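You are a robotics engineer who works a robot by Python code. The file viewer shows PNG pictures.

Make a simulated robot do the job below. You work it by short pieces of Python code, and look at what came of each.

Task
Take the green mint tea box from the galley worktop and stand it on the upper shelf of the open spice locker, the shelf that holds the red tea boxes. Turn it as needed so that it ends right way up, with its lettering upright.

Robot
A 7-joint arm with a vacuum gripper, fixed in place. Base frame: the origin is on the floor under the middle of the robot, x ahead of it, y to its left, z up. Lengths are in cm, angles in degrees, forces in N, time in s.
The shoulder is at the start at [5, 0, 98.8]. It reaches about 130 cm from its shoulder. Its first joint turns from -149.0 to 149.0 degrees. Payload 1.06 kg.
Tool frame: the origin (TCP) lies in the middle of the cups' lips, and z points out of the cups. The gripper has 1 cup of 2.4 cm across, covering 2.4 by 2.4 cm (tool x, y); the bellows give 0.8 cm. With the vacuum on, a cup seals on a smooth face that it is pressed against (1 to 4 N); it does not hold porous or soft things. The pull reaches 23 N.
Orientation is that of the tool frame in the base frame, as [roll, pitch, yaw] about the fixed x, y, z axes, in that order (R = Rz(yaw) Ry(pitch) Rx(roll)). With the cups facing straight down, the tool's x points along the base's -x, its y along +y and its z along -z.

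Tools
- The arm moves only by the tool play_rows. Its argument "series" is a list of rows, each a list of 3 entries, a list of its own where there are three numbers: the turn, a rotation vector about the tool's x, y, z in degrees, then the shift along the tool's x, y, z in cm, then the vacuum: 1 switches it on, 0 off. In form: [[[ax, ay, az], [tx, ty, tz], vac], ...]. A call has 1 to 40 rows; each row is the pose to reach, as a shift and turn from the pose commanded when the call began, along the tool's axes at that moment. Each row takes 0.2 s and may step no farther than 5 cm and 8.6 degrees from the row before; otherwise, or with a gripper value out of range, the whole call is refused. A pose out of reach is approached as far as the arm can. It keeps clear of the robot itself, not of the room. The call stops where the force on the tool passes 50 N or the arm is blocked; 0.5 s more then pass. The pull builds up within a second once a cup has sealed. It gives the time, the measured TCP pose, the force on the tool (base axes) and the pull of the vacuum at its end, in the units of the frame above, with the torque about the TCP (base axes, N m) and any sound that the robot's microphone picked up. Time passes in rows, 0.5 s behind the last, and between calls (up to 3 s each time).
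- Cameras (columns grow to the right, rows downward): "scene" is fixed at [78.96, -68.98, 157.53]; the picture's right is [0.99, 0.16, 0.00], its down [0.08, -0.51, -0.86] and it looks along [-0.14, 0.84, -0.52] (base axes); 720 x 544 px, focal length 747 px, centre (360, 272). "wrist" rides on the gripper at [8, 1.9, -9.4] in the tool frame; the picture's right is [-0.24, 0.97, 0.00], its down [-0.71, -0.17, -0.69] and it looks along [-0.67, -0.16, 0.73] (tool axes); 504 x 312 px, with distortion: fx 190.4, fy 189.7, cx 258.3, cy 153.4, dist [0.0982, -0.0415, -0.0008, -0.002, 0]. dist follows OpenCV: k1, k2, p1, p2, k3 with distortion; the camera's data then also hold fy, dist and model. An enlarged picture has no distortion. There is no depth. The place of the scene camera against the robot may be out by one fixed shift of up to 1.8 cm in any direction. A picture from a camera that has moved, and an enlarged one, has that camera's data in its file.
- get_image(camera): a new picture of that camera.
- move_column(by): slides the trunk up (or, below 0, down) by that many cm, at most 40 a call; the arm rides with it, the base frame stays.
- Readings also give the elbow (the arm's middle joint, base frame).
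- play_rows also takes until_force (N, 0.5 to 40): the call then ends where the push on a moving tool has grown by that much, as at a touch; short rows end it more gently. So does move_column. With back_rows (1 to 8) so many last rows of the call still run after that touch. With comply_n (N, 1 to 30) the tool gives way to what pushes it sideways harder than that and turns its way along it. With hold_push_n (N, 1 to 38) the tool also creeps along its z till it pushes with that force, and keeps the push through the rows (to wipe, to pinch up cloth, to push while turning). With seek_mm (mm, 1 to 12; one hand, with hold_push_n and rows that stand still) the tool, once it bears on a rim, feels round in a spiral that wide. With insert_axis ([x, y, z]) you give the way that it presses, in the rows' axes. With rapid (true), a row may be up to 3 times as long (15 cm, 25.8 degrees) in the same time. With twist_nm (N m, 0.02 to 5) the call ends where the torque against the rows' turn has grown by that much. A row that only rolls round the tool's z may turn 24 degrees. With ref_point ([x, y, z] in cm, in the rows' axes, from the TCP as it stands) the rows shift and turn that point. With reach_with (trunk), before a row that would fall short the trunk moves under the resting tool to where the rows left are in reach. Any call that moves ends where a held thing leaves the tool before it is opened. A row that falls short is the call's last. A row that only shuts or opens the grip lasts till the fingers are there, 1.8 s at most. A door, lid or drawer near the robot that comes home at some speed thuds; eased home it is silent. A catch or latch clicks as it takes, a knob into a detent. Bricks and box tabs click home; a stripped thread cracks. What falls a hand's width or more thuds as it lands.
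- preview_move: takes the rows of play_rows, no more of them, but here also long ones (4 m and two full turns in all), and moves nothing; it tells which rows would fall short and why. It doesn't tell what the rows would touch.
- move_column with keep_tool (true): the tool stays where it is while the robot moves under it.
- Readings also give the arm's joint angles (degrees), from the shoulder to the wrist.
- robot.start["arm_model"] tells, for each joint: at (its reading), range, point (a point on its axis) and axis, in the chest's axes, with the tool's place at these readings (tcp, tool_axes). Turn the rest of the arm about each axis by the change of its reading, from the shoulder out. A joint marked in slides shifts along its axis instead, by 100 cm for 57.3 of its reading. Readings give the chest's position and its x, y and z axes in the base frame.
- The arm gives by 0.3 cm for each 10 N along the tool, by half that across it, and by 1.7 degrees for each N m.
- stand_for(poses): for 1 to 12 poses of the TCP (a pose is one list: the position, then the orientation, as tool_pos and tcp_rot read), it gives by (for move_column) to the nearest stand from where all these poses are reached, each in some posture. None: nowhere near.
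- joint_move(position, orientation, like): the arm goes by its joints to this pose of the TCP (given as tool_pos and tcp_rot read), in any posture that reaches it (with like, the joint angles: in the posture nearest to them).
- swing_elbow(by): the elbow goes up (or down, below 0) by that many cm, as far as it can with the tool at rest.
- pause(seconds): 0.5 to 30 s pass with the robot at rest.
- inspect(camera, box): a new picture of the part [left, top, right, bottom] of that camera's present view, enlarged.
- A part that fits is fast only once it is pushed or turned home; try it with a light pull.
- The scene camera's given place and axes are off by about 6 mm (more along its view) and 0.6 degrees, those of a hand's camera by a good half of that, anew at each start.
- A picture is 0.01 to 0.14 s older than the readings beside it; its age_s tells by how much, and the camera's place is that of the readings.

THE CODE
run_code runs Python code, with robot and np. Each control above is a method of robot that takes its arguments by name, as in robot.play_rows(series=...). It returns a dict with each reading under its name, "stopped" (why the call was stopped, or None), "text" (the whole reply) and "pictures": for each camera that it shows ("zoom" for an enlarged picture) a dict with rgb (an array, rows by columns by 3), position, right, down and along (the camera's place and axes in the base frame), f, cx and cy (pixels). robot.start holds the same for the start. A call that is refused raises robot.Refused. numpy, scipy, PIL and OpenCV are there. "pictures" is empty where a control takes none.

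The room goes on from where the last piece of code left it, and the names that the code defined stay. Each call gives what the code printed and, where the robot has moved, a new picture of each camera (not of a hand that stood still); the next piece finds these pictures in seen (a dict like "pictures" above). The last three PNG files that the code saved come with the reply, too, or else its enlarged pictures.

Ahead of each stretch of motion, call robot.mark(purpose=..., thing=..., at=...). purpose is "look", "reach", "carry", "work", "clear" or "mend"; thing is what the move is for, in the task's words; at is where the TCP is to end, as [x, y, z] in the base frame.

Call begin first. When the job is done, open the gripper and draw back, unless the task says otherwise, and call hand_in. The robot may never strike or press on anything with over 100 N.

Request:
begin()

```text
The code runs in /workdir/runs/start0.
clock: 0.0
tool_pos: [92.49, -14.37, 113.02]
tcp_rot: [180.0, 0.0, 180.0]
contact_force: [0.4, 0.2, 0.5]
torque: [-0.03, -0.01, 0.03]
pull: 0.0
joint angles: [9.3, 110.7, 14.4, 12.4, 0.0, -110.7, -9.3]
elbow: [83.25, -12.78, 128.64]
trunk travel left (down, up): [-48.3, 22.7]
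chest position: [0.02, 0.05, 98.8]
chest axes: [[1.0, 0.0, 0.0], [0.0, 1.0, 0.0], [0.0, 0.0, 1.0]]
at 0 s; pictures: scene, wrist
```

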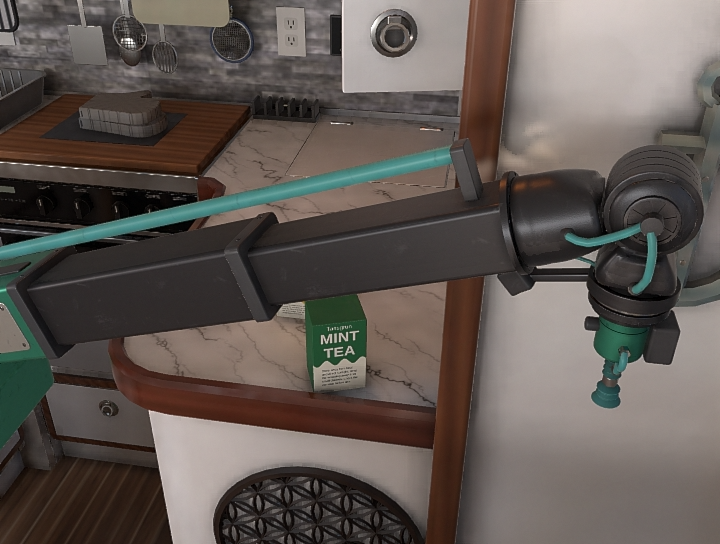

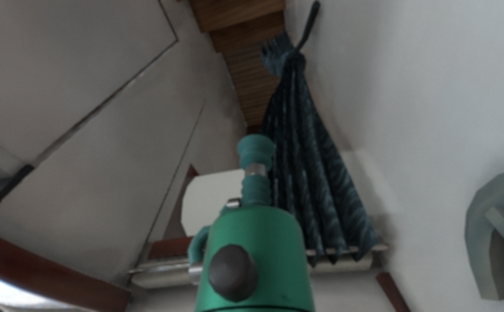

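```python
s=robot.start
for k,v in s.items():
    if k!='pictures': print(k,':',v)
for c,p in s['pictures'].items():
    print(c,{k:v for k,v in p.items() if k!='rgb'})
r=robot.inspect(camera='scene',box=[250,260,410,410])
r=robot.inspect(camera='scene',box=[300,0,560,200])
```

```text
stopped : None
text : clock: 0.0
tool_pos: [92.49, -14.37, 113.02]
tcp_rot: [180.0, 0.0, 180.0]
contact_force: [0.4, 0.2, 0.5]
torque: [-0.03, -0.01, 0.03]
pull: 0.0
joint angles: [9.3, 110.7, 14.4, 12.4, 0.0, -110.7, -9.3]
elbow: [83.25, -12.78, 128.64]
trunk travel left (down, up): [-48.3, 22.7]
chest position: [0.02, 0.05, 98.8]
chest axes: [[1.0, 0.0, 0.0], [0.0, 1.0, 0.0], [0.0, 0.0, 1.0]]
clock : 0.0
tool_pos : [92.49, -14.37, 113.02]
tcp_rot : [180.0, 0.0, 180.0]
contact_force : [0.4, 0.2, 0.5]
torque : [-0.03, -0.01, 0.03]
pull : 0.0
joint angles : [9.3, 110.7, 14.4, 12.4, 0.0, -110.7, -9.3]
elbow : [83.25, -12.78, 128.64]
trunk travel left (down, up) : [-48.3, 22.7]
chest position : [0.02, 0.05, 98.8]
chest axes : [[1.0, 0.0, 0.0], [0.0, 1.0, 0.0], [0.0, 0.0, 1.0]]
arm_model : {'at': [9.32, 110.73, 14.4, 12.44, 0.0, -110.73, -9.32], 'range': [[-147.0, 147.0], [38.0, 138.0], [0.0, 18.0], [0.0, 18.0], [-164.0, 164.0], [-115.0, 115.0], [-172.0, 172.0]], 'point': [[5.0, 0.0, -12.99], [5.0, 0.0, 0.01], [61.42, -9.26, 21.65], [83.3, -12.85, 30.05], [83.3, -12.85, 30.05], [92.53, -14.37, 33.59], [92.53, -14.37, 27.09]], 'axis': [[0.0, 0.0, -1.0], [-0.1619, -0.9868, 0.0], [0.9229, -0.1515, 0.354], [0.9229, -0.1515, 0.354], [0.9229, -0.1515, 0.354], [-0.1619, -0.9868, 0.0], [0.0, 0.0, -1.0]], 'slides': [False, False, True, True, False, False, False], 'tcp': [92.53, -14.37, 14.29], 'tool_axes': [[-1.0, 0.0, 0.0], [0.0, 1.0, 0.0], [0.0, 0.0, -1.0]]}
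scene {'position': array([ 78.96, -68.98, 157.53]), 'right': array([0.9871, 0.1602, 0.    ]), 'down': array([ 0.0831, -0.5117, -0.8551]), 'along': array([-0.137 ,  0.8441, -0.5184]), 'f': 747.3, 'cx': 360.0, 'cy': 272.0, 'age_s': 0.032}
wrist {'position': array([ 84.63, -12.43, 122.61]), 'right': array([ 2.356e-01,  9.718e-01, -3.000e-04]), 'down': array([ 0.7084, -0.1714,  0.6846]), 'along': array([ 0.6653, -0.1616, -0.7288]), 'f': 190.4, 'cx': 258.3, 'cy': 153.4, 'fy': 189.7, 'dist': array([ 0.0982, -0.0415, -0.0008, -0.002 ,  0.    ]), 'model': 'radial', 'age_s': 0.028}
at 0 s; pictures: 002_zoom.png, 003_zoom.png
```

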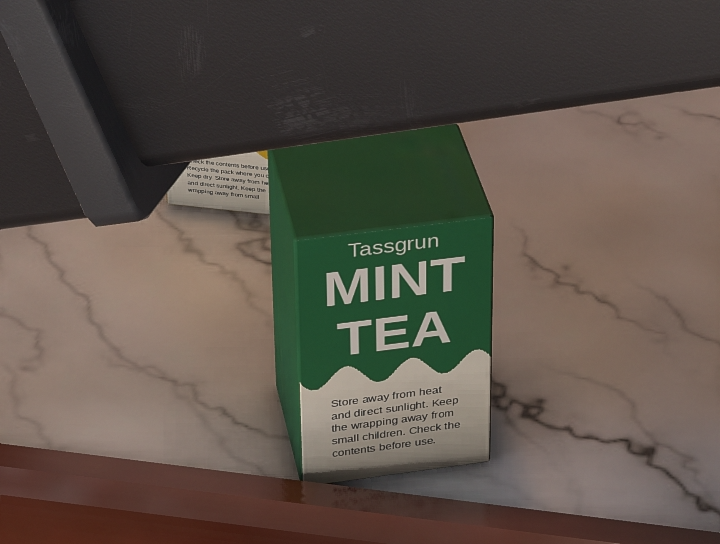

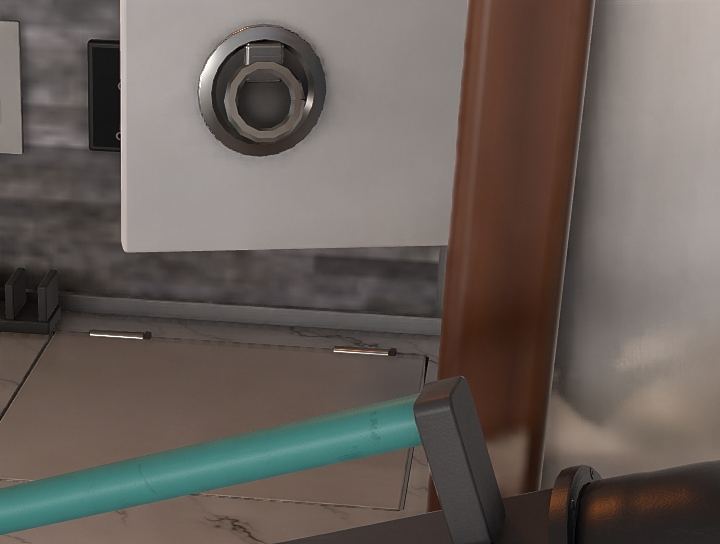

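```python
import cv2
from PIL import Image
from scipy.spatial.transform import Rotation as Rot
def ray(p,u,v):
    if 'dist' in p and p.get('dist') is not None:
        K=np.array([[p['f'],0,p['cx']],[0,p.get('fy',p['f']),p['cy']],[0,0,1]])
        x,y=cv2.undistortPointsIter(np.array([[[u,v]]],float),K,np.array(p['dist']),None,None,(3,100,1e-9))[0,0]
    else:
        x=(u-p['cx'])/p['f'];y=(v-p['cy'])/p.get('fy',p['f'])
    d=x*np.array(p['right'])+y*np.array(p['down'])+np.array(p['along'])
    return np.array(p['position'],float),d/np.linalg.norm(d)
def hit(p,u,v,ax,val):
    o,d=ray(p,u,v);return o+d*(val-o[ax])/d[ax]
def proj(p,X):
    X=np.array(X,float)-p['position']
    c=np.array([X@p['right'],X@p['down'],X@p['along']])
    K=np.array([[p['f'],0,p['cx']],[0,p.get('fy',p['f']),p['cy']],[0,0,1]])
    d=np.array(p['dist']) if p.get('dist') is not None else np.zeros(5)
    return cv2.projectPoints(c.reshape(1,1,3),np.zeros(3),np.zeros(3),K,d)[0].ravel()
def tri(obs):
    A=np.zeros((3,3));b=np.zeros(3);rs=[]
    for p,u,v in obs:
        o,d=ray(p,u,v);M=np.eye(3)-np.outer(d,d);A+=M;b+=M@o;rs.append((o,M))
    X=np.linalg.solve(A,b)
    return X,[np.linalg.norm(M@(X-o)) for o,M in rs]
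np.set_printoptions(precision=2,suppress=True)
S0=robot.start['pictures']['scene'];W0=robot.start['pictures']['wrist']
Z0=robot.inspect(camera='scene',box=[250,260,410,410])['pictures']['zoom']
print({k:v for k,v in Z0.items() if k!='rgb'})
for z in (85,90,95):
    a=hit(Z0,303,482,2,z);b=hit(Z0,489,461,2,z)
    ta=hit(Z0,296,238,1,a[1]);tb=hit(Z0,493,215,1,b[1]);tc=hit(Z0,459,124,2,tb[2])
    print(z,a,b,ta,tb,tc, 'post',hit(S0,437,408,2,z), 'back',hit(S0,457,125,2,z),hit(S0,250,118,2,z))
Image.fromarray(W0['rgb']).resize((1512,936),Image.LANCZOS).save('w0.png')
Image.fromarray(S0['rgb']).resize((1440,1088),Image.LANCZOS).save('s0.png')
```

```text
{'position': array([ 78.96, -68.98, 157.53]), 'right': array([0.99, 0.16, 0.  ]), 'down': array([ 0.08, -0.51, -0.86]), 'along': array([-0.14,  0.84, -0.52]), 'f': 2710.3, 'cx': 468.8, 'cy': 43.5, 'age_s': 0.032}
85 [58.65 14.02 85.  ] [65.92 16.53 85.  ] [58.77 14.02 97.17] [66.03 16.53 97.33] [63.67 22.72 97.33] post [76.79 13.61 85.  ] back [ 73.74 131.    85.  ] [ 15.49 127.29  85.  ]
90 [60.05  8.29 90.  ] [66.82 10.64 90.  ] [ 60.16   8.29 101.33] [ 66.92  10.64 101.48] [ 64.72  16.4  101.48] post [76.94  7.91 90.  ] back [ 74.1  117.21  90.  ] [ 19.87 113.76  90.  ]
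95 [61.45  2.57 95.  ] [67.72  4.74 95.  ] [ 61.55   2.57 105.49] [ 67.82   4.74 105.63] [ 65.78  10.08 105.63] post [77.09  2.22 95.  ] back [ 74.46 103.43  95.  ] [ 24.24 100.23  95.  ]
at 0 s; pictures: w0.png, s0.png
```

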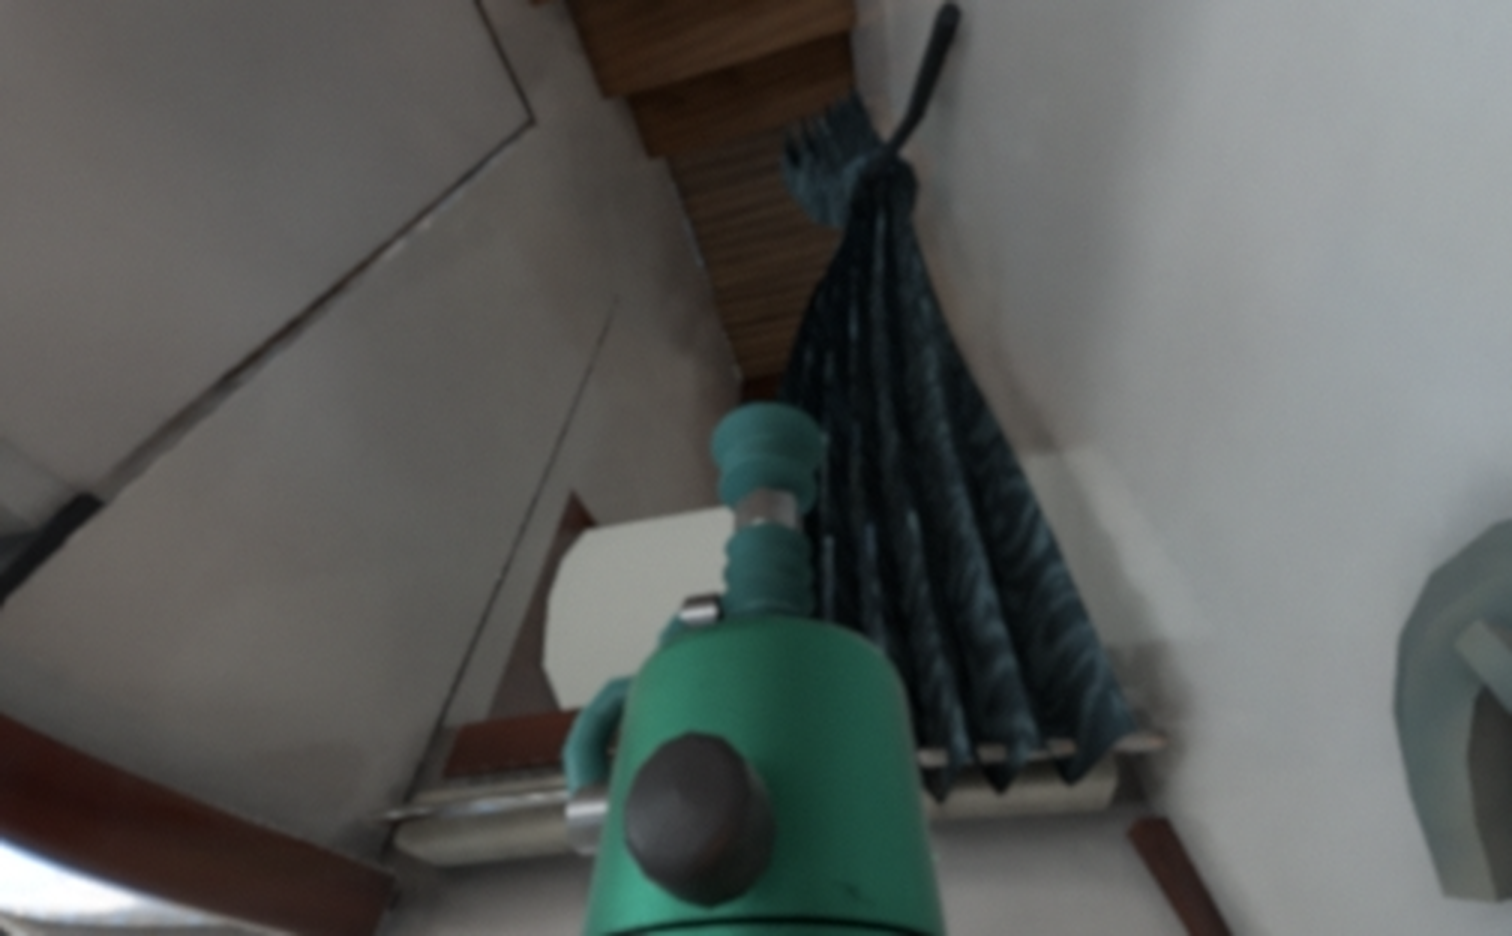

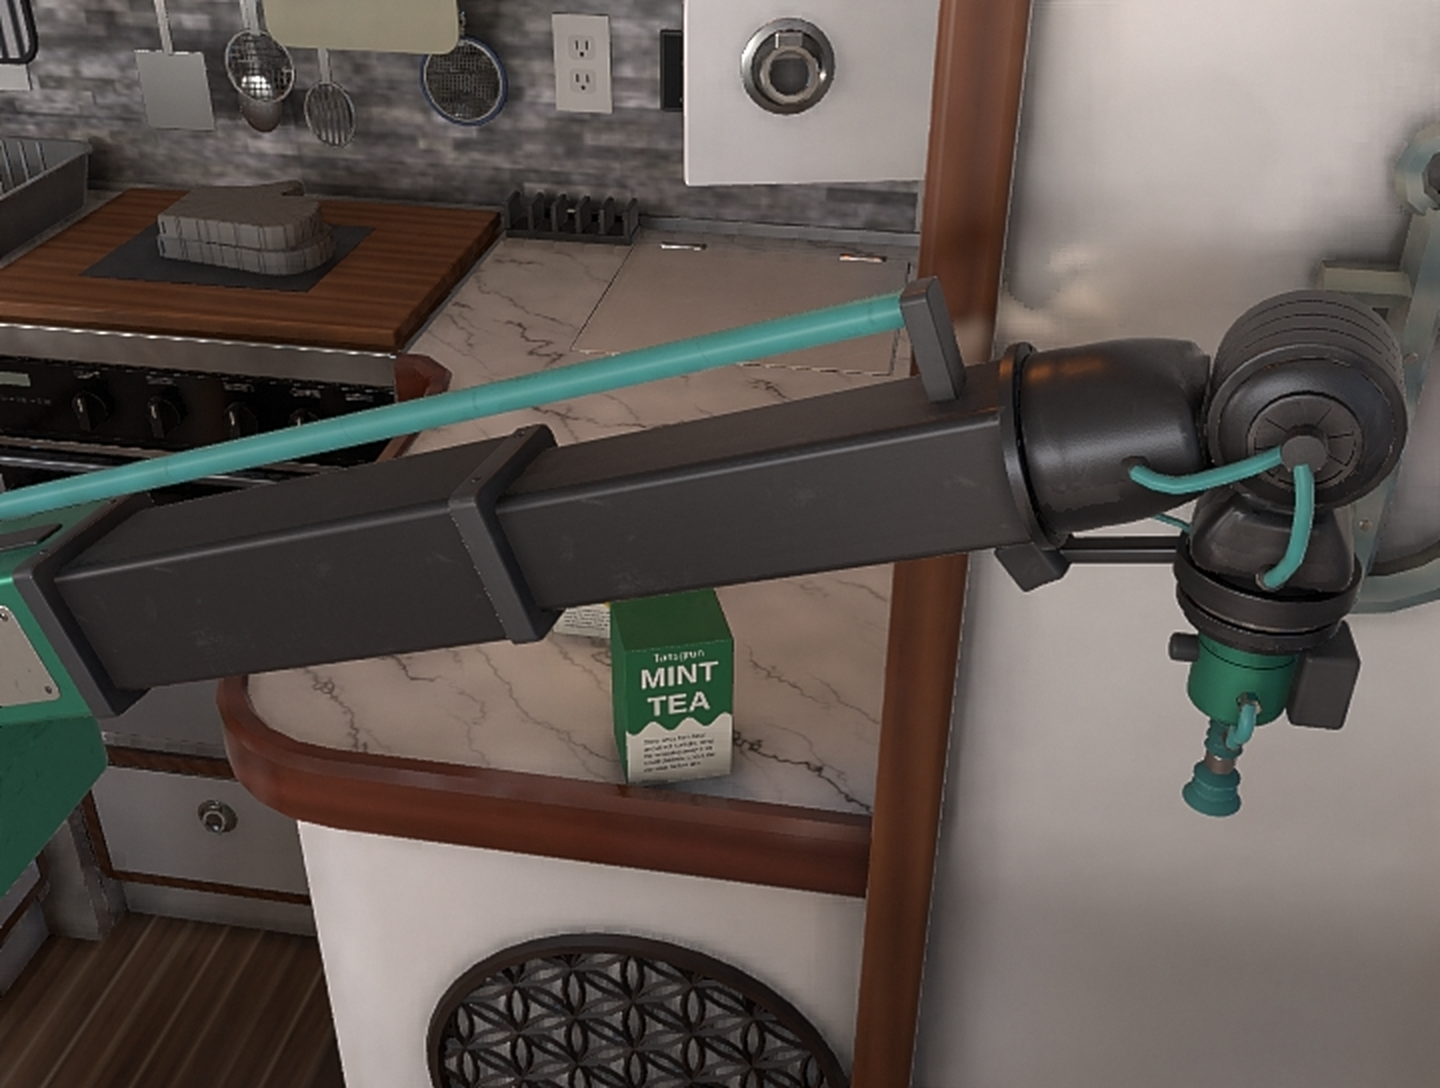

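```python
for z in (120,125,130,135):
    a=hit(S0,343,92.5,2,z);b=hit(S0,462,89.5,2,z);print('door',z,a,b,np.degrees(np.arctan2(*(b-a)[[1,0]])))
for uv in [(285,8),(284,25),(190,2),(202,32),(222,54),(247,125)]:
    print(uv,hit(W0,*uv,2,0))
for z in (88,93):
    print('rim',[hit(S0,u,v,2,z) for u,v in [(112,345),(125,365),(160,378),(300,395),(435,412),(200,180),(222,185)]])
print('floor',hit(S0,50,470,2,0),hit(S0,158,470,2,0),hit(S0,65,456,2,0))
print('tcp px',proj(S0,robot.start['tool_pos']))
def Rtool(yaw,pitch=0,roll=0):
    # tool z along yaw/pitch(up +); roll 0: tool x up; roll 90: tool x to the right of the heading
    y,p=np.radians([yaw,pitch])
    z=np.array([np.cos(y)*np.cos(p),np.sin(y)*np.cos(p),np.sin(p)])
    x=np.array([-np.cos(y)*np.sin(p),-np.sin(y)*np.sin(p),np.cos(p)])
    R=np.c_[x,np.cross(z,x),z]
    return R@Rot.from_euler('z',roll,degrees=True).as_matrix()
def eul(R): return [float(a) for a in Rot.from_matrix(R).as_euler('xyz',degrees=True)]
print(Rtool(0,0,90))
for nm,P,R in [('side90',[59,11.2,97],Rtool(19,0,90)),('side85',[57.5,17,92],Rtool(19,0,90)),('front90',[63.5,9.5,98],Rtool(109,0,1)),('front85',[62.3,15.3,93],Rtool(109,0,1))]:
    try: print(nm,robot.stand_for(poses=[list(P)+eul(R)])['text'])
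    except Exception as e: print(nm,e)
```

```text
door 120 [ 57.45  46.53 120.  ] [ 76.22  51.15 120.  ] 13.830147196122097
door 125 [ 60.31  31.14 125.  ] [ 76.59  35.15 125.  ] 13.830147196122077
door 130 [ 63.18  15.75 130.  ] [ 76.95  19.14 130.  ] 13.830147196122095
door 135 [ 66.05   0.36 135.  ] [ 77.32   3.14 135.  ] 13.830147196122136
(285, 8) [102.22  -2.86   0.  ]
(284, 25) [108.99  -4.32   0.  ]
(190, 2) [ 89.29 -47.98   0.  ]
(202, 32) [101.91 -47.8    0.  ]
(222, 54) [114.25 -41.33   0.  ]
(247, 125) [165.14 -40.98   0.  ]
rim [array([26.23, 16.61, 88.  ]), array([30.32, 12.26, 88.  ]), array([36.64, 10.22, 88.  ]), array([57.59,  9.82, 88.  ]), array([76.67,  9.33, 88.  ]), array([18.61, 77.91, 88.  ]), array([24.35, 76.12, 88.  ])]
rim [array([30.02, 10.45, 93.  ]), array([33.82,  6.42, 93.  ]), array([39.68,  4.52, 93.  ]), array([59.13,  4.15, 93.  ]), array([76.83,  3.7 , 93.  ]), array([22.95, 67.35, 93.  ]), array([28.28, 65.69, 93.  ])]
floor [-31.94  66.79   0.  ] [-1.78 71.69  0.  ] [-30.43  72.54   0.  ]
tcp px [605.38 396.79]
[[ 0.  0.  1.]
 [-1. -0.  0.]
 [ 0. -1.  0.]]
side90 by: -40.0
side85 by: -40.0
front90 by: -20.0
front85 by: 0.0
at 0 s; pictures: scene, wrist
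```

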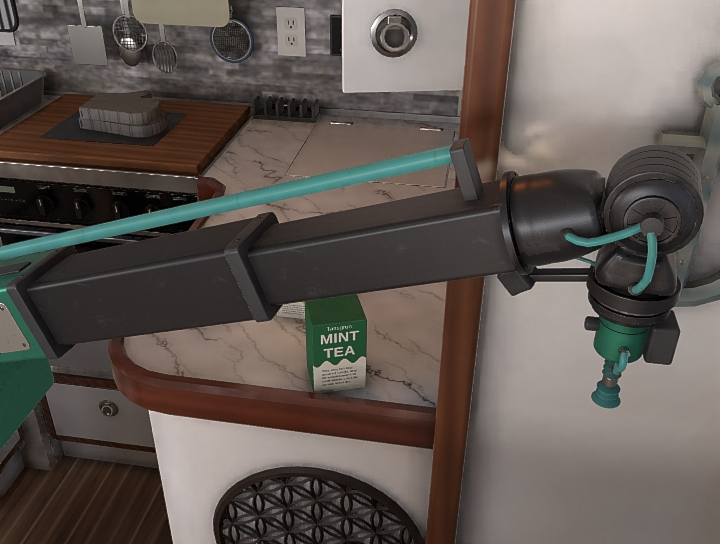

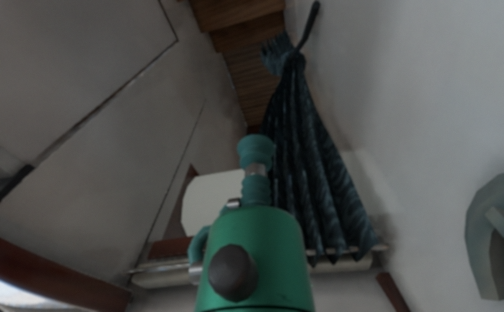

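```python
cur={'P':np.array(robot.start['tool_pos']),'R':Rot.from_euler('xyz',robot.start['tcp_rot'],degrees=True).as_matrix()}
def rows_from(poses,vac):
    P0,R0=cur['P'],cur['R'];out=[]
    for i,(P,R) in enumerate(poses):
        v=vac[i] if hasattr(vac,'__len__') else vac
        out.append([[round(float(a),3) for a in Rot.from_matrix(R0.T@R).as_rotvec(degrees=True)],[round(float(a),3) for a in R0.T@(P-P0)],v])
    return out
def ease(n,ramp=2):
    w=np.array([min(1,(i+0.7)/(ramp+0.2),(n-1-i+0.7)/(ramp+0.2)) for i in range(n)]);return np.cumsum(w)/w.sum()
def line(P1,R1,step=3.5,astep=6.5,P0=None,R0=None):
    P0=cur['P'] if P0 is None else P0;R0=cur['R'] if R0 is None else R0
    P1=np.array(P1,float);rv=Rot.from_matrix(R0.T@R1).as_rotvec()
    L=np.linalg.norm(P1-P0);A=np.degrees(np.linalg.norm(rv));n=1
    while True:
        s=ease(n);m=np.diff(np.r_[0,s]).max()
        if m*L<=step and m*A<=astep:break
        n+=1
    return [(P0+t*(P1-P0),R0@Rot.from_rotvec(t*rv).as_matrix()) for t in s]
def armq(P,R,sh=98.8):
    W=P-19.3*R[:,2];d=W-np.array([5,0,sh]);L=np.linalg.norm(d)
    return dict(W=W.round(1),yaw=round(np.degrees(np.arctan2(d[1],d[0])),1),pitch=round(np.degrees(np.arcsin(d[2]/L)),1),L=round(L,1),bend=round(np.degrees(np.arccos(d@R[:,2]/L)),1))
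def play(poses,vac,**kw):
    r=robot.play_rows(series=rows_from(poses,vac),**kw)
    Pm=np.array(r['tool_pos']);Rm=Rot.from_euler('xyz',r['tcp_rot'],degrees=True).as_matrix()
    if r['stopped'] is None and np.linalg.norm(Pm-poses[-1][0])<0.4: cur['P'],cur['R']=poses[-1]
    else: cur['P'],cur['R']=Pm,Rm
    print(r['text']);return r
path=line([61,-4,110],Rtool(86,-5,-90))
for P,R in path[::3]+path[-1:]: print(P,{k:(v if k=='W' else float(v)) for k,v in armq(P,R).items()})
print(robot.preview_move(series=rows_from(path,0))['text'])
# arm housing size from the scene picture
n=np.array([0.1619,0.9868,0])
for u,v in [(12,282),(55,358),(52,380),(0,445),(240,250),(265,320)]:
    o,d=ray(S0,u,v);t=(-5-(o-np.array([5,0,98.8]))@n)/(d@n);X=o+t*d-np.array([5,0,98.8]);a=np.array([0.9229,-0.1515,0.354]);print((u,v),round(X@a,1),round(X@np.cross(a,n),1))
```

```text
[ 91.73 -14.12 112.95] {'W': array([ 91.7, -14.8, 132.2]), 'yaw': -9.7, 'pitch': 20.8, 'L': 94.1, 'bend': 111.1}
[ 85.11 -11.94 112.31] {'W': array([ 84.8, -18.5, 130.5]), 'yaw': -13.1, 'pitch': 21.1, 'L': 87.9, 'bend': 113.4}
[ 77.94  -9.58 111.62] {'W': array([ 77.3, -21.8, 126.6]), 'yaw': -16.8, 'pitch': 20.2, 'L': 80.5, 'bend': 114.2}
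[ 70.77  -7.22 110.94] {'W': array([ 69.8, -23.7, 121. ]), 'yaw': -20.1, 'pitch': 17.8, 'L': 72.5, 'bend': 113.2}
[ 63.61  -4.86 110.25] {'W': array([ 62.4, -23.7, 114.3]), 'yaw': -22.4, 'pitch': 14.0, 'L': 64.0, 'bend': 110.8}
[ 61.  -4. 110.] {'W': array([ 59.7, -23.2, 111.7]), 'yaw': -23.0, 'pitch': 12.2, 'L': 60.8, 'bend': 109.6}
would fall short: row 1, 2, 3, 4, 5, 6, 7, 8, 9, 10, 11, 12, 13, 14, 15 (row 1: the arm would meet the robot's body; short by 0.7 cm and 2.0 degrees; another posture of the arm reaches the last pose; with reach_with the robot looks for a place from which the rows are in reach)
(12, 282) 33.1 6.2
(55, 358) 32.7 -3.5
(52, 380) 30.3 -6.3
(0, 445) 15.0 -14.8
(240, 250) 61.5 4.7
(265, 320) 60.8 -2.6
at 0 s; pictures: scene, wrist
```

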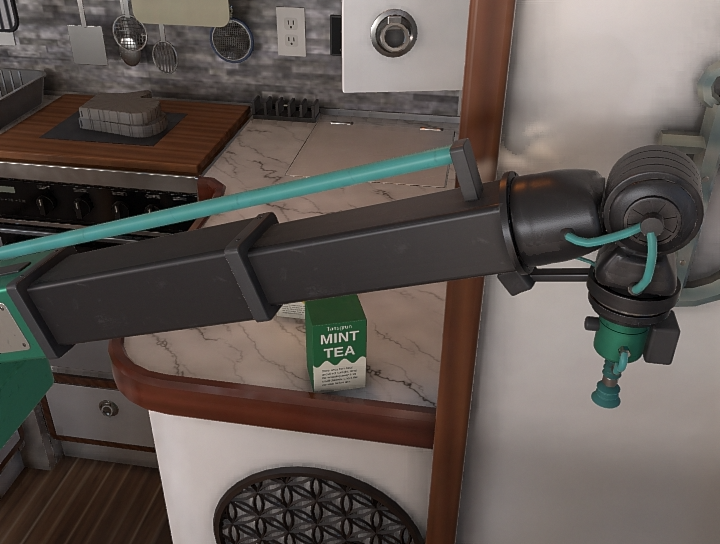

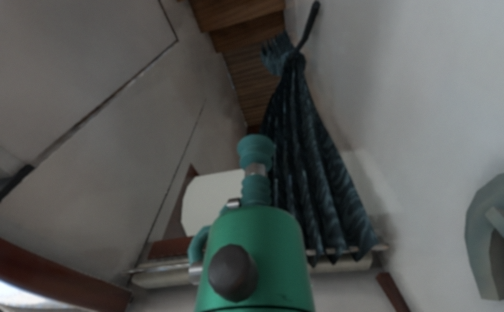

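```python
SH=[98.8]
def Rz(a):return Rot.from_euler('z',a,degrees=True).as_matrix()
def Ry(a):return Rot.from_euler('y',a,degrees=True).as_matrix()
def Rx(a):return Rot.from_euler('x',a,degrees=True).as_matrix()
T0=np.array([[0,0,1],[0,1,0],[-1,0,0.]])  # tool axes with straight wrist
def fk(q,sh=None):
    sh=SH[0] if sh is None else sh
    yaw,pit,L,j5,j6,j7=q
    A=Rz(yaw)@Ry(-pit);R=A@Rx(j5)@Ry(-j6)@Rx(j7)@T0
    return np.array([5,0,sh])+A[:,0]*L+19.3*R[:,2],R
def ik(P,R,sh=None,sgn=-1):
    sh=SH[0] if sh is None else sh
    d=np.array(P,float)-19.3*R[:,2]-np.array([5,0,sh]);L=np.linalg.norm(d)
    yaw=np.degrees(np.arctan2(d[1],d[0]));pit=np.degrees(np.arcsin(d[2]/L))
    M=(Rz(yaw)@Ry(-pit)).T@R@T0.T
    a,b,c=Rot.from_matrix(M).as_euler('XYX',degrees=True)
    if sgn>0: a,b,c=(a+360)%360-180,-b,(c+360)%360-180
    return np.array([yaw,pit,L,a,-b,c])
print(ik(cur['P'],cur['R']))
def jline(P1,R1,step=3.5,astep=6.5,P0=None,R0=None):
    P0=cur['P'] if P0 is None else P0;R0=cur['R'] if R0 is None else R0
    q0=ik(P0,R0);q1=ik(P1,R1);n=1
    while True:
        ps=[fk(q0+t*(q1-q0)) for t in ease(n)];al=[(P0,R0)]+ps
        if all(np.linalg.norm(a[0]-b[0])<=step and np.degrees(Rot.from_matrix(a[1].T@b[1]).magnitude())<=astep for a,b in zip(al,al[1:])):return ps
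        n+=1
for roll in (0,-30,-45,-60,-90,45):
    p1=jline([61,-4,110],Rtool(80,0,roll))
    p2=line([62.5,14,95],Rtool(110,0,roll),P0=p1[-1][0],R0=p1[-1][1])
    print(roll,len(p1),len(p2),ik(*p1[-1]),ik(*p2[-1]),robot.preview_move(series=rows_from(p1+p2,0))['text'])
```

```text
[  -9.33   20.71   94.79    0.   -110.71   -9.33]
0 23 9 [ -23.6    11.03   58.54   92.65 -103.35  101.34] [  -3.69   -3.39   64.35   88.52 -113.65   86.3 ] would fall short: row 2, 3, 4, 5, 6, 7, 8, 9, 10, 11, 12, 13, 14, 15, 16, 17, 18, 19, 20, 21, 22, 23, 24, 25, 26, 27, 28, 29, 30, 31, 32 (row 2: the arm would meet the robot's body; short by 1.1 cm and 3.0 degrees; another posture of the arm reaches the last pose; with reach_with the robot looks for a place from which the rows are in reach)
-30 20 9 [ -23.6    11.03   58.54   92.65 -103.35   71.34] [  -3.69   -3.39   64.35   88.52 -113.65   56.3 ] would fall short: row 2, 3, 4, 5, 6, 7, 8, 9, 10, 11, 12, 13, 14, 15, 16, 17, 18, 19, 20, 21, 22, 23, 24, 25, 26, 27, 28, 29 (row 2: the arm would meet the robot's body; short by 1.5 cm and 4.0 degrees; another posture of the arm reaches the last pose; with reach_with the robot looks for a place from which the rows are in reach)
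-45 19 9 [ -23.6    11.03   58.54   92.65 -103.35   56.34] [  -3.69   -3.39   64.35   88.52 -113.65   41.3 ] would fall short: row 2, 3, 4, 5, 6, 7, 8, 9, 10, 11, 12, 13, 14, 15, 16, 17, 18, 19, 20, 21, 22, 23, 24, 25, 26, 27, 28 (row 2: the arm would meet the robot's body; short by 1.7 cm and 4.0 degrees; another posture of the arm reaches the last pose; with reach_with the robot looks for a place from which the rows are in reach)
-60 18 9 [ -23.6    11.03   58.54   92.65 -103.35   41.34] [  -3.69   -3.39   64.35   88.52 -113.65   26.3 ] would fall short: row 2, 3, 4, 5, 6, 7, 8, 9, 10, 11, 12, 13, 14, 15, 16, 17, 18, 19, 20, 21, 22, 23, 24, 25, 26, 27 (row 2: the arm would meet the robot's body; short by 1.8 cm and 4.0 degrees; another posture of the arm reaches the last pose; with reach_with the robot looks for a place from which the rows are in reach)
-90 17 9 [ -23.6    11.03   58.54   92.65 -103.35   11.34] [  -3.69   -3.39   64.35   88.52 -113.65   -3.7 ] would fall short: row 2, 3, 4, 5, 6, 7, 8, 9, 10, 11, 12, 13, 14, 15, 16, 17, 18, 19, 20, 21, 22, 23, 24, 25, 26 (row 2: the arm would meet the robot's body; short by 2.1 cm and 5.0 degrees; the last pose is in reach with the trunk moved by -20.0 cm; with reach_with the robot looks for a place from which the rows are in reach)
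45 29 9 [ -23.6    11.03   58.54   92.65 -103.35  146.34] [  -3.69   -3.39   64.35   88.52 -113.65  131.3 ] would fall short: row 2, 3, 4, 5, 6, 7, 8, 9, 10, 11, 12, 13, 14, 15, 16, 17, 18, 19, 20, 21, 22, 23, 24, 25, 26, 27, 28, 29, 30, 31, 32, 33, 34, 35, 36, 37, 38 (row 2: the arm would meet the robot's body; short by 0.4 cm and 2.0 degrees; another posture of the arm reaches the last pose; with reach_with the robot looks for a place from which the rows are in reach)
at 0 s; pictures: scene, wrist
```

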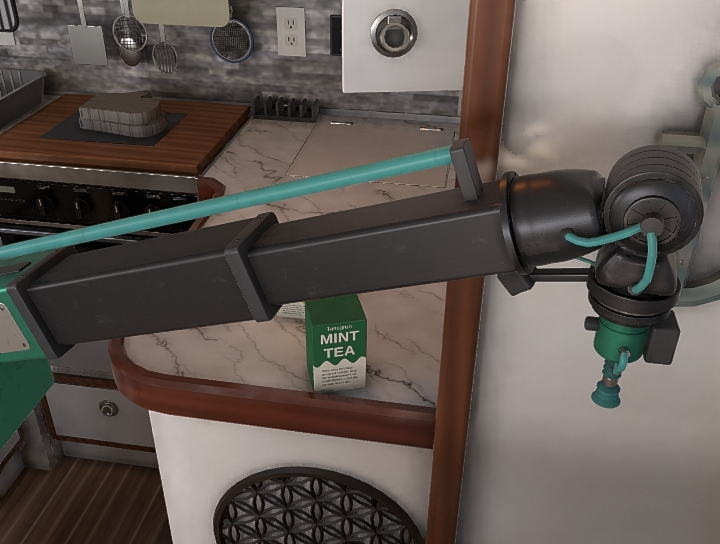

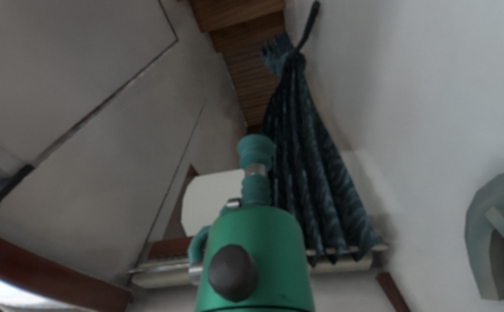

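```python
def sample(f,step=3.8,astep=7.0,ramp=2):
    ts=np.linspace(0,1,401);ps=[f(t) for t in ts]
    c=np.r_[0,np.cumsum([max(np.linalg.norm(a[0]-b[0])/step,np.degrees(Rot.from_matrix(a[1].T@b[1]).magnitude())/astep) for a,b in zip(ps,ps[1:])])]
    n=1
    while np.diff(np.r_[0,ease(n,ramp)]).max()*c[-1]>1:n+=1
    return [f(t) for t in np.interp(ease(n,ramp)*c[-1],c,ts)]
def first(P1,R1,j6m):
    q0=ik(cur['P'],cur['R']);q1=ik(P1,R1)
    def f(t):
        q=q0+t*(q1-q0)
        q[4]=q0[4]+(q1[4]-q0[4])*(1-(1-t)**3)+j6m*np.sin(np.pi*t)
        q[5]=q0[5]+(q1[5]-q0[5])*t**1.6
        return fk(q)
    return sample(f)
for roll,roll2,b in ((-60,0,0),(-60,0,4),(-60,-30,4),(-60,-45,4)):
    p1=first([61,-5,109],Rtool(76,0,roll),b)
    p2=jline([62.5,14,95],Rtool(110,0,roll2),P0=p1[-1][0],R0=p1[-1][1])
    print(roll,len(p1),len(p2),ik(*p1[-1]),ik(*p2[-1]),robot.preview_move(series=rows_from(p1+p2,0))['text'])
print(np.array([p[0] for p in p1]))
```

```text
-60 17 13 [ -24.81   10.22   57.46   91.94 -100.63   40.41] [  -3.69   -3.39   64.35   88.52 -113.65   86.3 ] every row is in reach
-60 17 13 [ -24.81   10.22   57.46   91.94 -100.63   40.41] [  -3.69   -3.39   64.35   88.52 -113.65   86.3 ] every row is in reach
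-60 17 9 [ -24.81   10.22   57.46   91.94 -100.63   40.41] [  -3.69   -3.39   64.35   88.52 -113.65   56.3 ] every row is in reach
-60 17 9 [ -24.81   10.22   57.46   91.94 -100.63   40.41] [  -3.69   -3.39   64.35   88.52 -113.65   41.3 ] every row is in reach
[[ 92.08 -14.17 112.33]
 [ 91.   -13.63 110.81]
 [ 89.46 -12.83 109.16]
 [ 87.79 -11.98 107.87]
 [ 86.   -11.11 106.91]
 [ 84.11 -10.25 106.23]
 [ 82.12  -9.43 105.8 ]
 [ 80.06  -8.66 105.59]
 [ 77.91  -7.95 105.56]
 [ 75.7   -7.3  105.7 ]
 [ 73.42  -6.71 105.98]
 [ 71.09  -6.2  106.38]
 [ 68.7   -5.78 106.9 ]
 [ 66.25  -5.43 107.5 ]
 [ 63.76  -5.18 108.19]
 [ 61.81  -5.04 108.76]
 [ 61.    -5.   109.  ]]
at 0 s; pictures: scene, wrist
```

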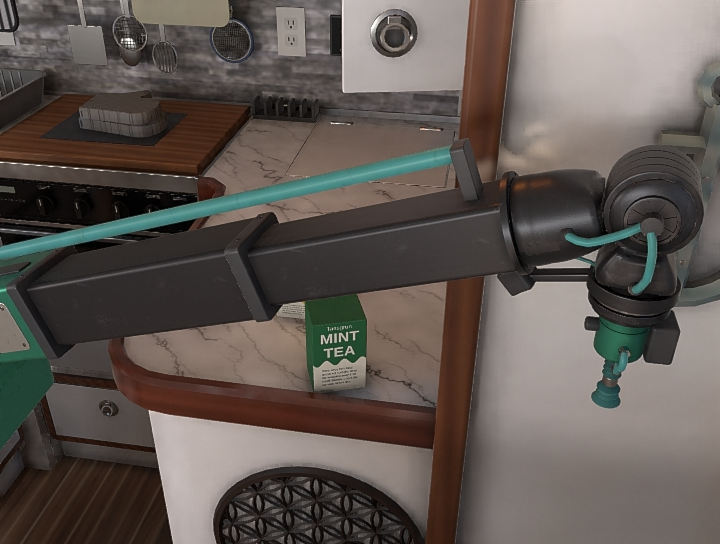

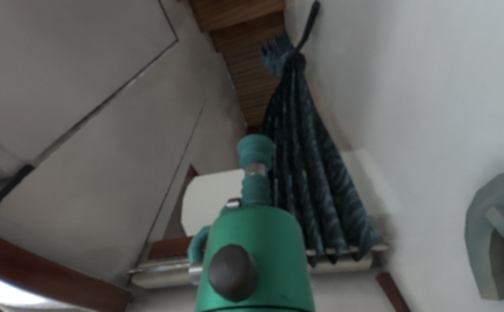

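```python
p1=first(np.array([61,-5,109.]),Rtool(76,0,-60),0)
robot.mark(purpose='reach',thing='green mint tea box',at=[61,-5,109])
r=play(p1,0)
```

```text
clock: 3.9
tool_pos: [61.02, -4.88, 109.07]
tcp_rot: [89.9, -30.0, 166.0]
contact_force: [-0.1, 0.0, -0.3]
torque: [0.01, 0.0, -0.01]
pull: 0.0
joint angles: [24.8, 100.2, 3.6, 1.8, 92.0, -100.5, 40.3]
elbow: [47.37, -19.87, 107.04]
joints allow a turn about the tool's z of: [130.0, -210.0]
trunk travel left (down, up): [-48.3, 22.7]
chest position: [0.01, 0.05, 98.8]
chest axes: [[1.0, 0.0, 0.0001], [0.0, 1.0, 0.0], [-0.0001, 0.0, 1.0]]
at 4 s; pictures: scene, wrist
```

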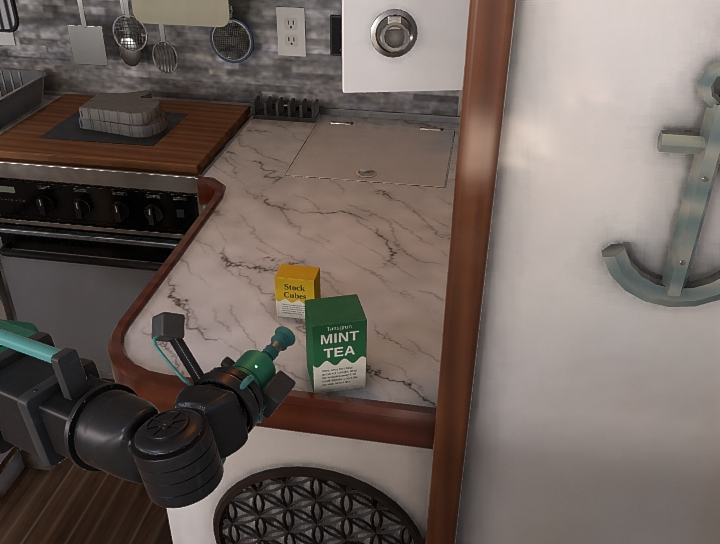

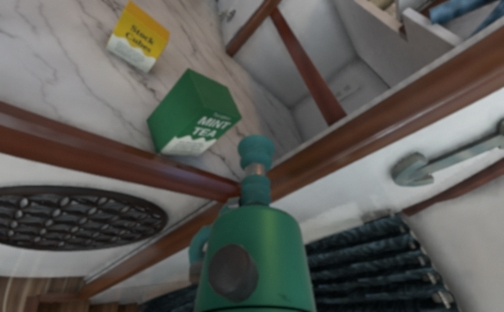

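```python
W1=seen['wrist'];S1=seen['scene']
def level(ps,yaw,pitch,f=500,w=1100,h=900,name='lv.png'):
    R=Rtool(yaw,pitch,0);al=R[:,2];dn=-R[:,0];rt=np.cross(dn,al)
    u,v=np.meshgrid(np.arange(w),np.arange(h));d=((u-w/2)/f)[...,None]*rt+((v-h/2)/f)[...,None]*dn+al
    out=np.zeros((h,w,3),np.uint8)
    for p in ps:
        z=d@p['along'];x=d@p['right']/z;y=d@p['down']/z;r2=x*x+y*y
        if p.get('dist') is not None:
            k1,k2,p1_,p2_,k3=p['dist'];g=1+k1*r2+k2*r2*r2
            x,y=x*g+2*p1_*x*y+p2_*(r2+2*x*x),y*g+p1_*(r2+2*y*y)+2*p2_*x*y
        U=(x*p['f']+p['cx']).astype('f4');V=(y*p.get('fy',p['f'])+p['cy']).astype('f4')
        H,Wd=p['rgb'].shape[:2];m=(z>0)&(r2<2.7)&(U>=0)&(V>=0)&(U<=Wd-1)&(V<=H-1)
        im=cv2.remap(np.ascontiguousarray(p['rgb']),U,V,cv2.INTER_CUBIC,borderMode=cv2.BORDER_REPLICATE);out[m]=im[m]
    out=(255*(out/255.)**0.75).astype(np.uint8)
    Image.fromarray(out).save(name)
    return dict(rgb=out,position=np.array(ps[0]['position']),right=rt,down=dn,along=al,f=f,cx=w/2,cy=h/2)
Zs=robot.inspect(camera='scene',box=[255,255,415,405])['pictures']['zoom']
Zw=robot.inspect(camera='wrist',box=[95,0,265,170])['pictures']['zoom']
Zl=robot.inspect(camera='wrist',box=[260,0,504,160])['pictures']['zoom']
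print({k:v for k,v in Zw.items() if k!='rgb'},Zw['rgb'].shape,Zs['rgb'].shape)
Image.fromarray(Zs['rgb']).save('a.png');Image.fromarray(Zw['rgb']).save('b.png')
L1=level([W1,Zl],62,10,name='c.png')
```

```text
{'position': array([ 52.99, -12.65, 114.72]), 'right': array([ 0.67, -0.17,  0.73]), 'down': array([ 0.35, -0.79, -0.5 ]), 'along': array([ 0.66,  0.59, -0.47]), 'f': 363.2, 'cx': 393.6, 'cy': 280.8, 'age_s': 0.03} (313, 504, 3) (544, 720, 3)
code8:12: RuntimeWarning: overflow encountered in cast
  U=(x*p['f']+p['cx']).astype('f4');V=(y*p.get('fy',p['f'])+p['cy']).astype('f4')
at 4 s; pictures: a.png, b.png, c.png
```

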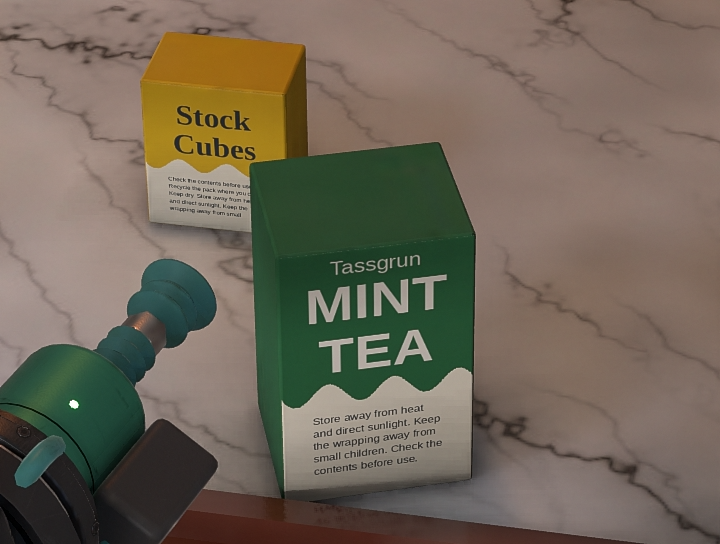

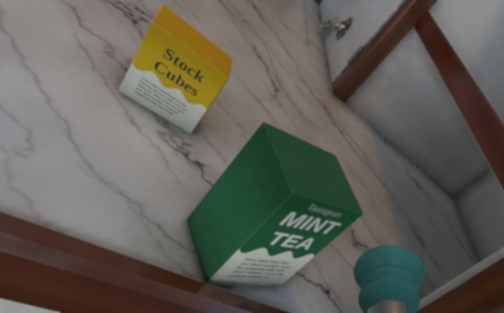

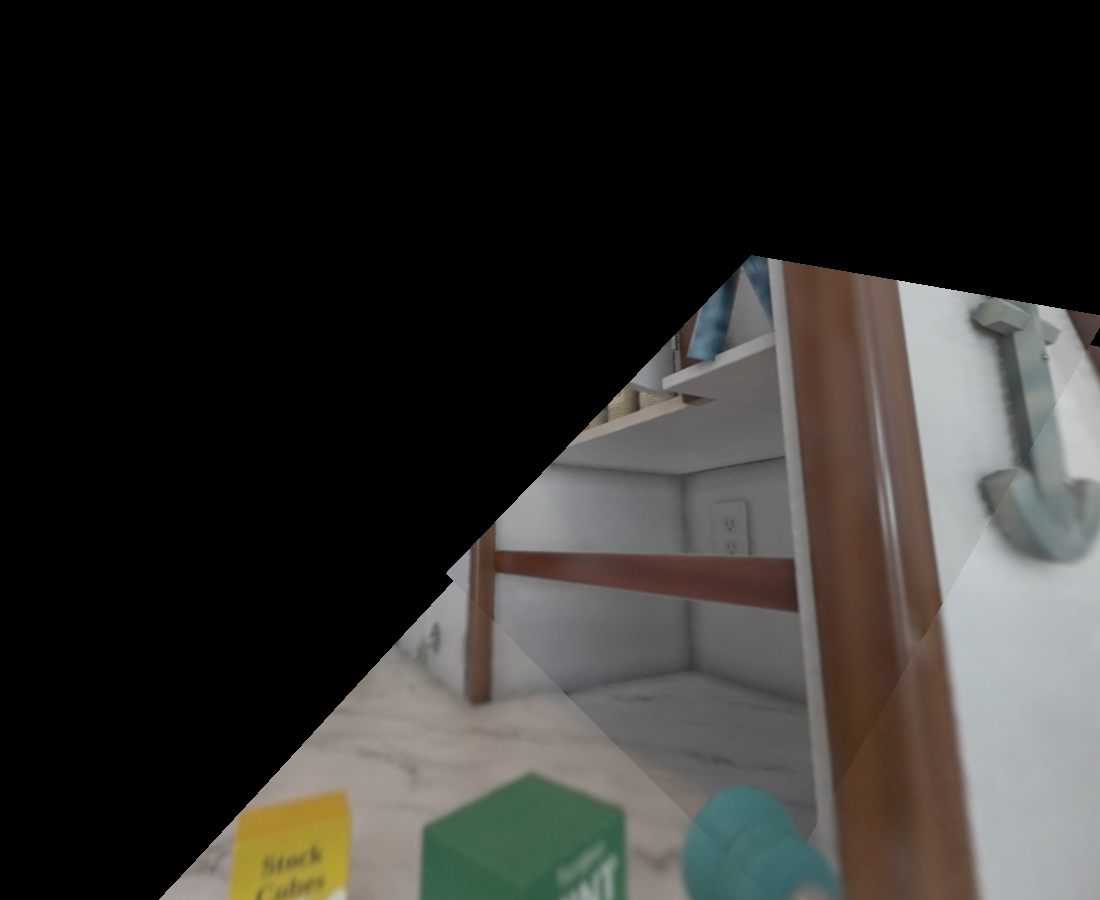

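```python
import warnings;warnings.filterwarnings('ignore')
print('tcp in Zs',proj(Zs,r['tool_pos']),'in Zw',proj(Zw,r['tool_pos']))
pts={'TFL':((278,258),(291,196)),'TFR':((475,234),(362,212)),'TBR':((440,142),(335,155)),'TBL':((251,163),(264,122)),'BFL':((284,501),(208,283)),'BFR':((471,479),(283,284)),'BBL':((258,404),(187,220)),
'sTFL':((141,80),(155,22)),'sTFR':((285,92),(229,76)),'sTBR':((305,44),(231,58)),'sTBL':((166,32),(163,4)),'sBFL':((149,221),(119,90))}
for k,(a,b) in pts.items():
    X,e=tri([(Zs,*a),(Zw,*b)]);print(k,X,np.array(e))
for nm,uv in dict(nichepost=(478,703),nicheback=(692,670)).items(): print(nm,hit(L1,*uv,2,88))
for z in (122,125,128):
    print(z,[hit(L1,u,v,2,z) for u,v in [(682,474),(572,445),(682,404),(665,388),(775,345),(715,400)]])
Zc=robot.inspect(camera='wrist',box=[330,0,470,80])['pictures']['zoom']
L1b=level([W1,Zl,Zc],50,15,f=1100,name='c.png')
```

```text
tcp in Zs [203.85 298.85] in Zw [391.59 265.05]
TFL [ 61.05   4.48 103.54] [0.4 0.4]
TFR [ 67.38   7.67 103.19] [0.28 0.28]
TBR [ 65.32  13.03 103.21] [0.42 0.42]
TBL [ 58.98   9.89 103.63] [0.44 0.44]
BFL [61.05  4.02 93.67] [0.02 0.02]
BFR [67.37  7.02 93.05] [0.02 0.02]
BBL [58.94  8.96 93.76] [0.17 0.17]
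sTFL [52.07 20.52 99.83] [0.63 0.63]
sTFR [57.74 21.12 99.54] [0.52 0.52]
sTBR [57.69 25.53 99.11] [0.61 0.61]
sTBL [51.87 25.42 99.21] [0.65 0.65]
sBFL [52.24 18.89 94.19] [0.47 0.47]
nichepost [83.97 70.86 88.  ]
nicheback [130.06  70.05  88.  ]
122 [array([ 93.28,  30.72, 122.  ]), array([ 72.84,  20.97, 122.  ]), array([ 71.94,   7.5 , 122.  ]), array([ 69.12,   5.63, 122.  ]), array([ 69.11,  -0.67, 122.  ]), array([ 72.94,   6.06, 122.  ])]
125 [array([109.88,  48.6 , 125.  ]), array([ 81.02,  34.82, 125.  ]), array([ 79.75,  15.81, 125.  ]), array([ 75.77,  13.16, 125.  ]), array([ 75.76,   4.27, 125.  ]), array([ 81.15,  13.77, 125.  ])]
128 [array([126.48,  66.47, 128.  ]), array([ 89.2 ,  48.67, 128.  ]), array([ 87.56,  24.11, 128.  ]), array([ 82.41,  20.69, 128.  ]), array([ 82.4,   9.2, 128. ]), array([ 89.37,  21.47, 128.  ])]
at 4 s; pictures: c.png
```

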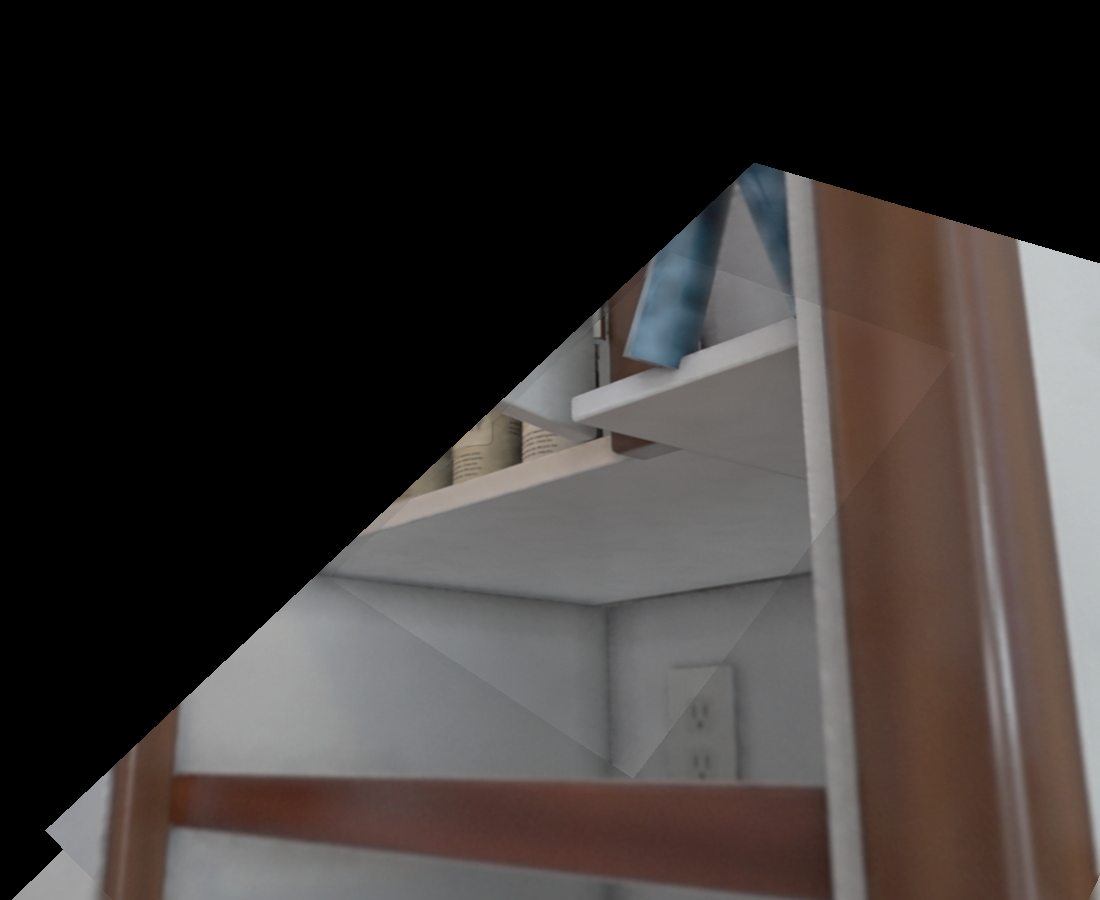

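```python
def tiles(cam,box,nx,ny,pad=4):
    l,t,r_,b=box;out=[];Wd,H=(504,312) if cam=='wrist' else (720,544)
    for i in range(nx):
        for j in range(ny):
            bb=[max(0,int(l+(r_-l)*i/nx-pad)),max(0,int(t+(b-t)*j/ny-pad)),min(Wd,int(l+(r_-l)*(i+1)/nx+pad)),min(H,int(t+(b-t)*(j+1)/ny+pad))]
            out.append(robot.inspect(camera=cam,box=bb)['pictures']['zoom'])
    return out
T1=tiles('wrist',[90,0,300,200],3,4)
M1=level([W1]+T1,70,-32,f=950,name='a.png')
Zt=robot.inspect(camera='scene',box=[225,295,345,385])['pictures']['zoom']
im=np.ascontiguousarray(Zt['rgb']).copy()
Image.fromarray(im[150:380,250:480]).resize((920,920),Image.BICUBIC).save('b.png')
print(proj(Zt,r['tool_pos']),Zt['f'])
pose1=(np.array(r['tool_pos']),Rot.from_euler('xyz',r['tcp_rot'],degrees=True).as_matrix())
```

```text
[401.62 256.33] 4483.9
at 4 s; pictures: a.png, b.png
```

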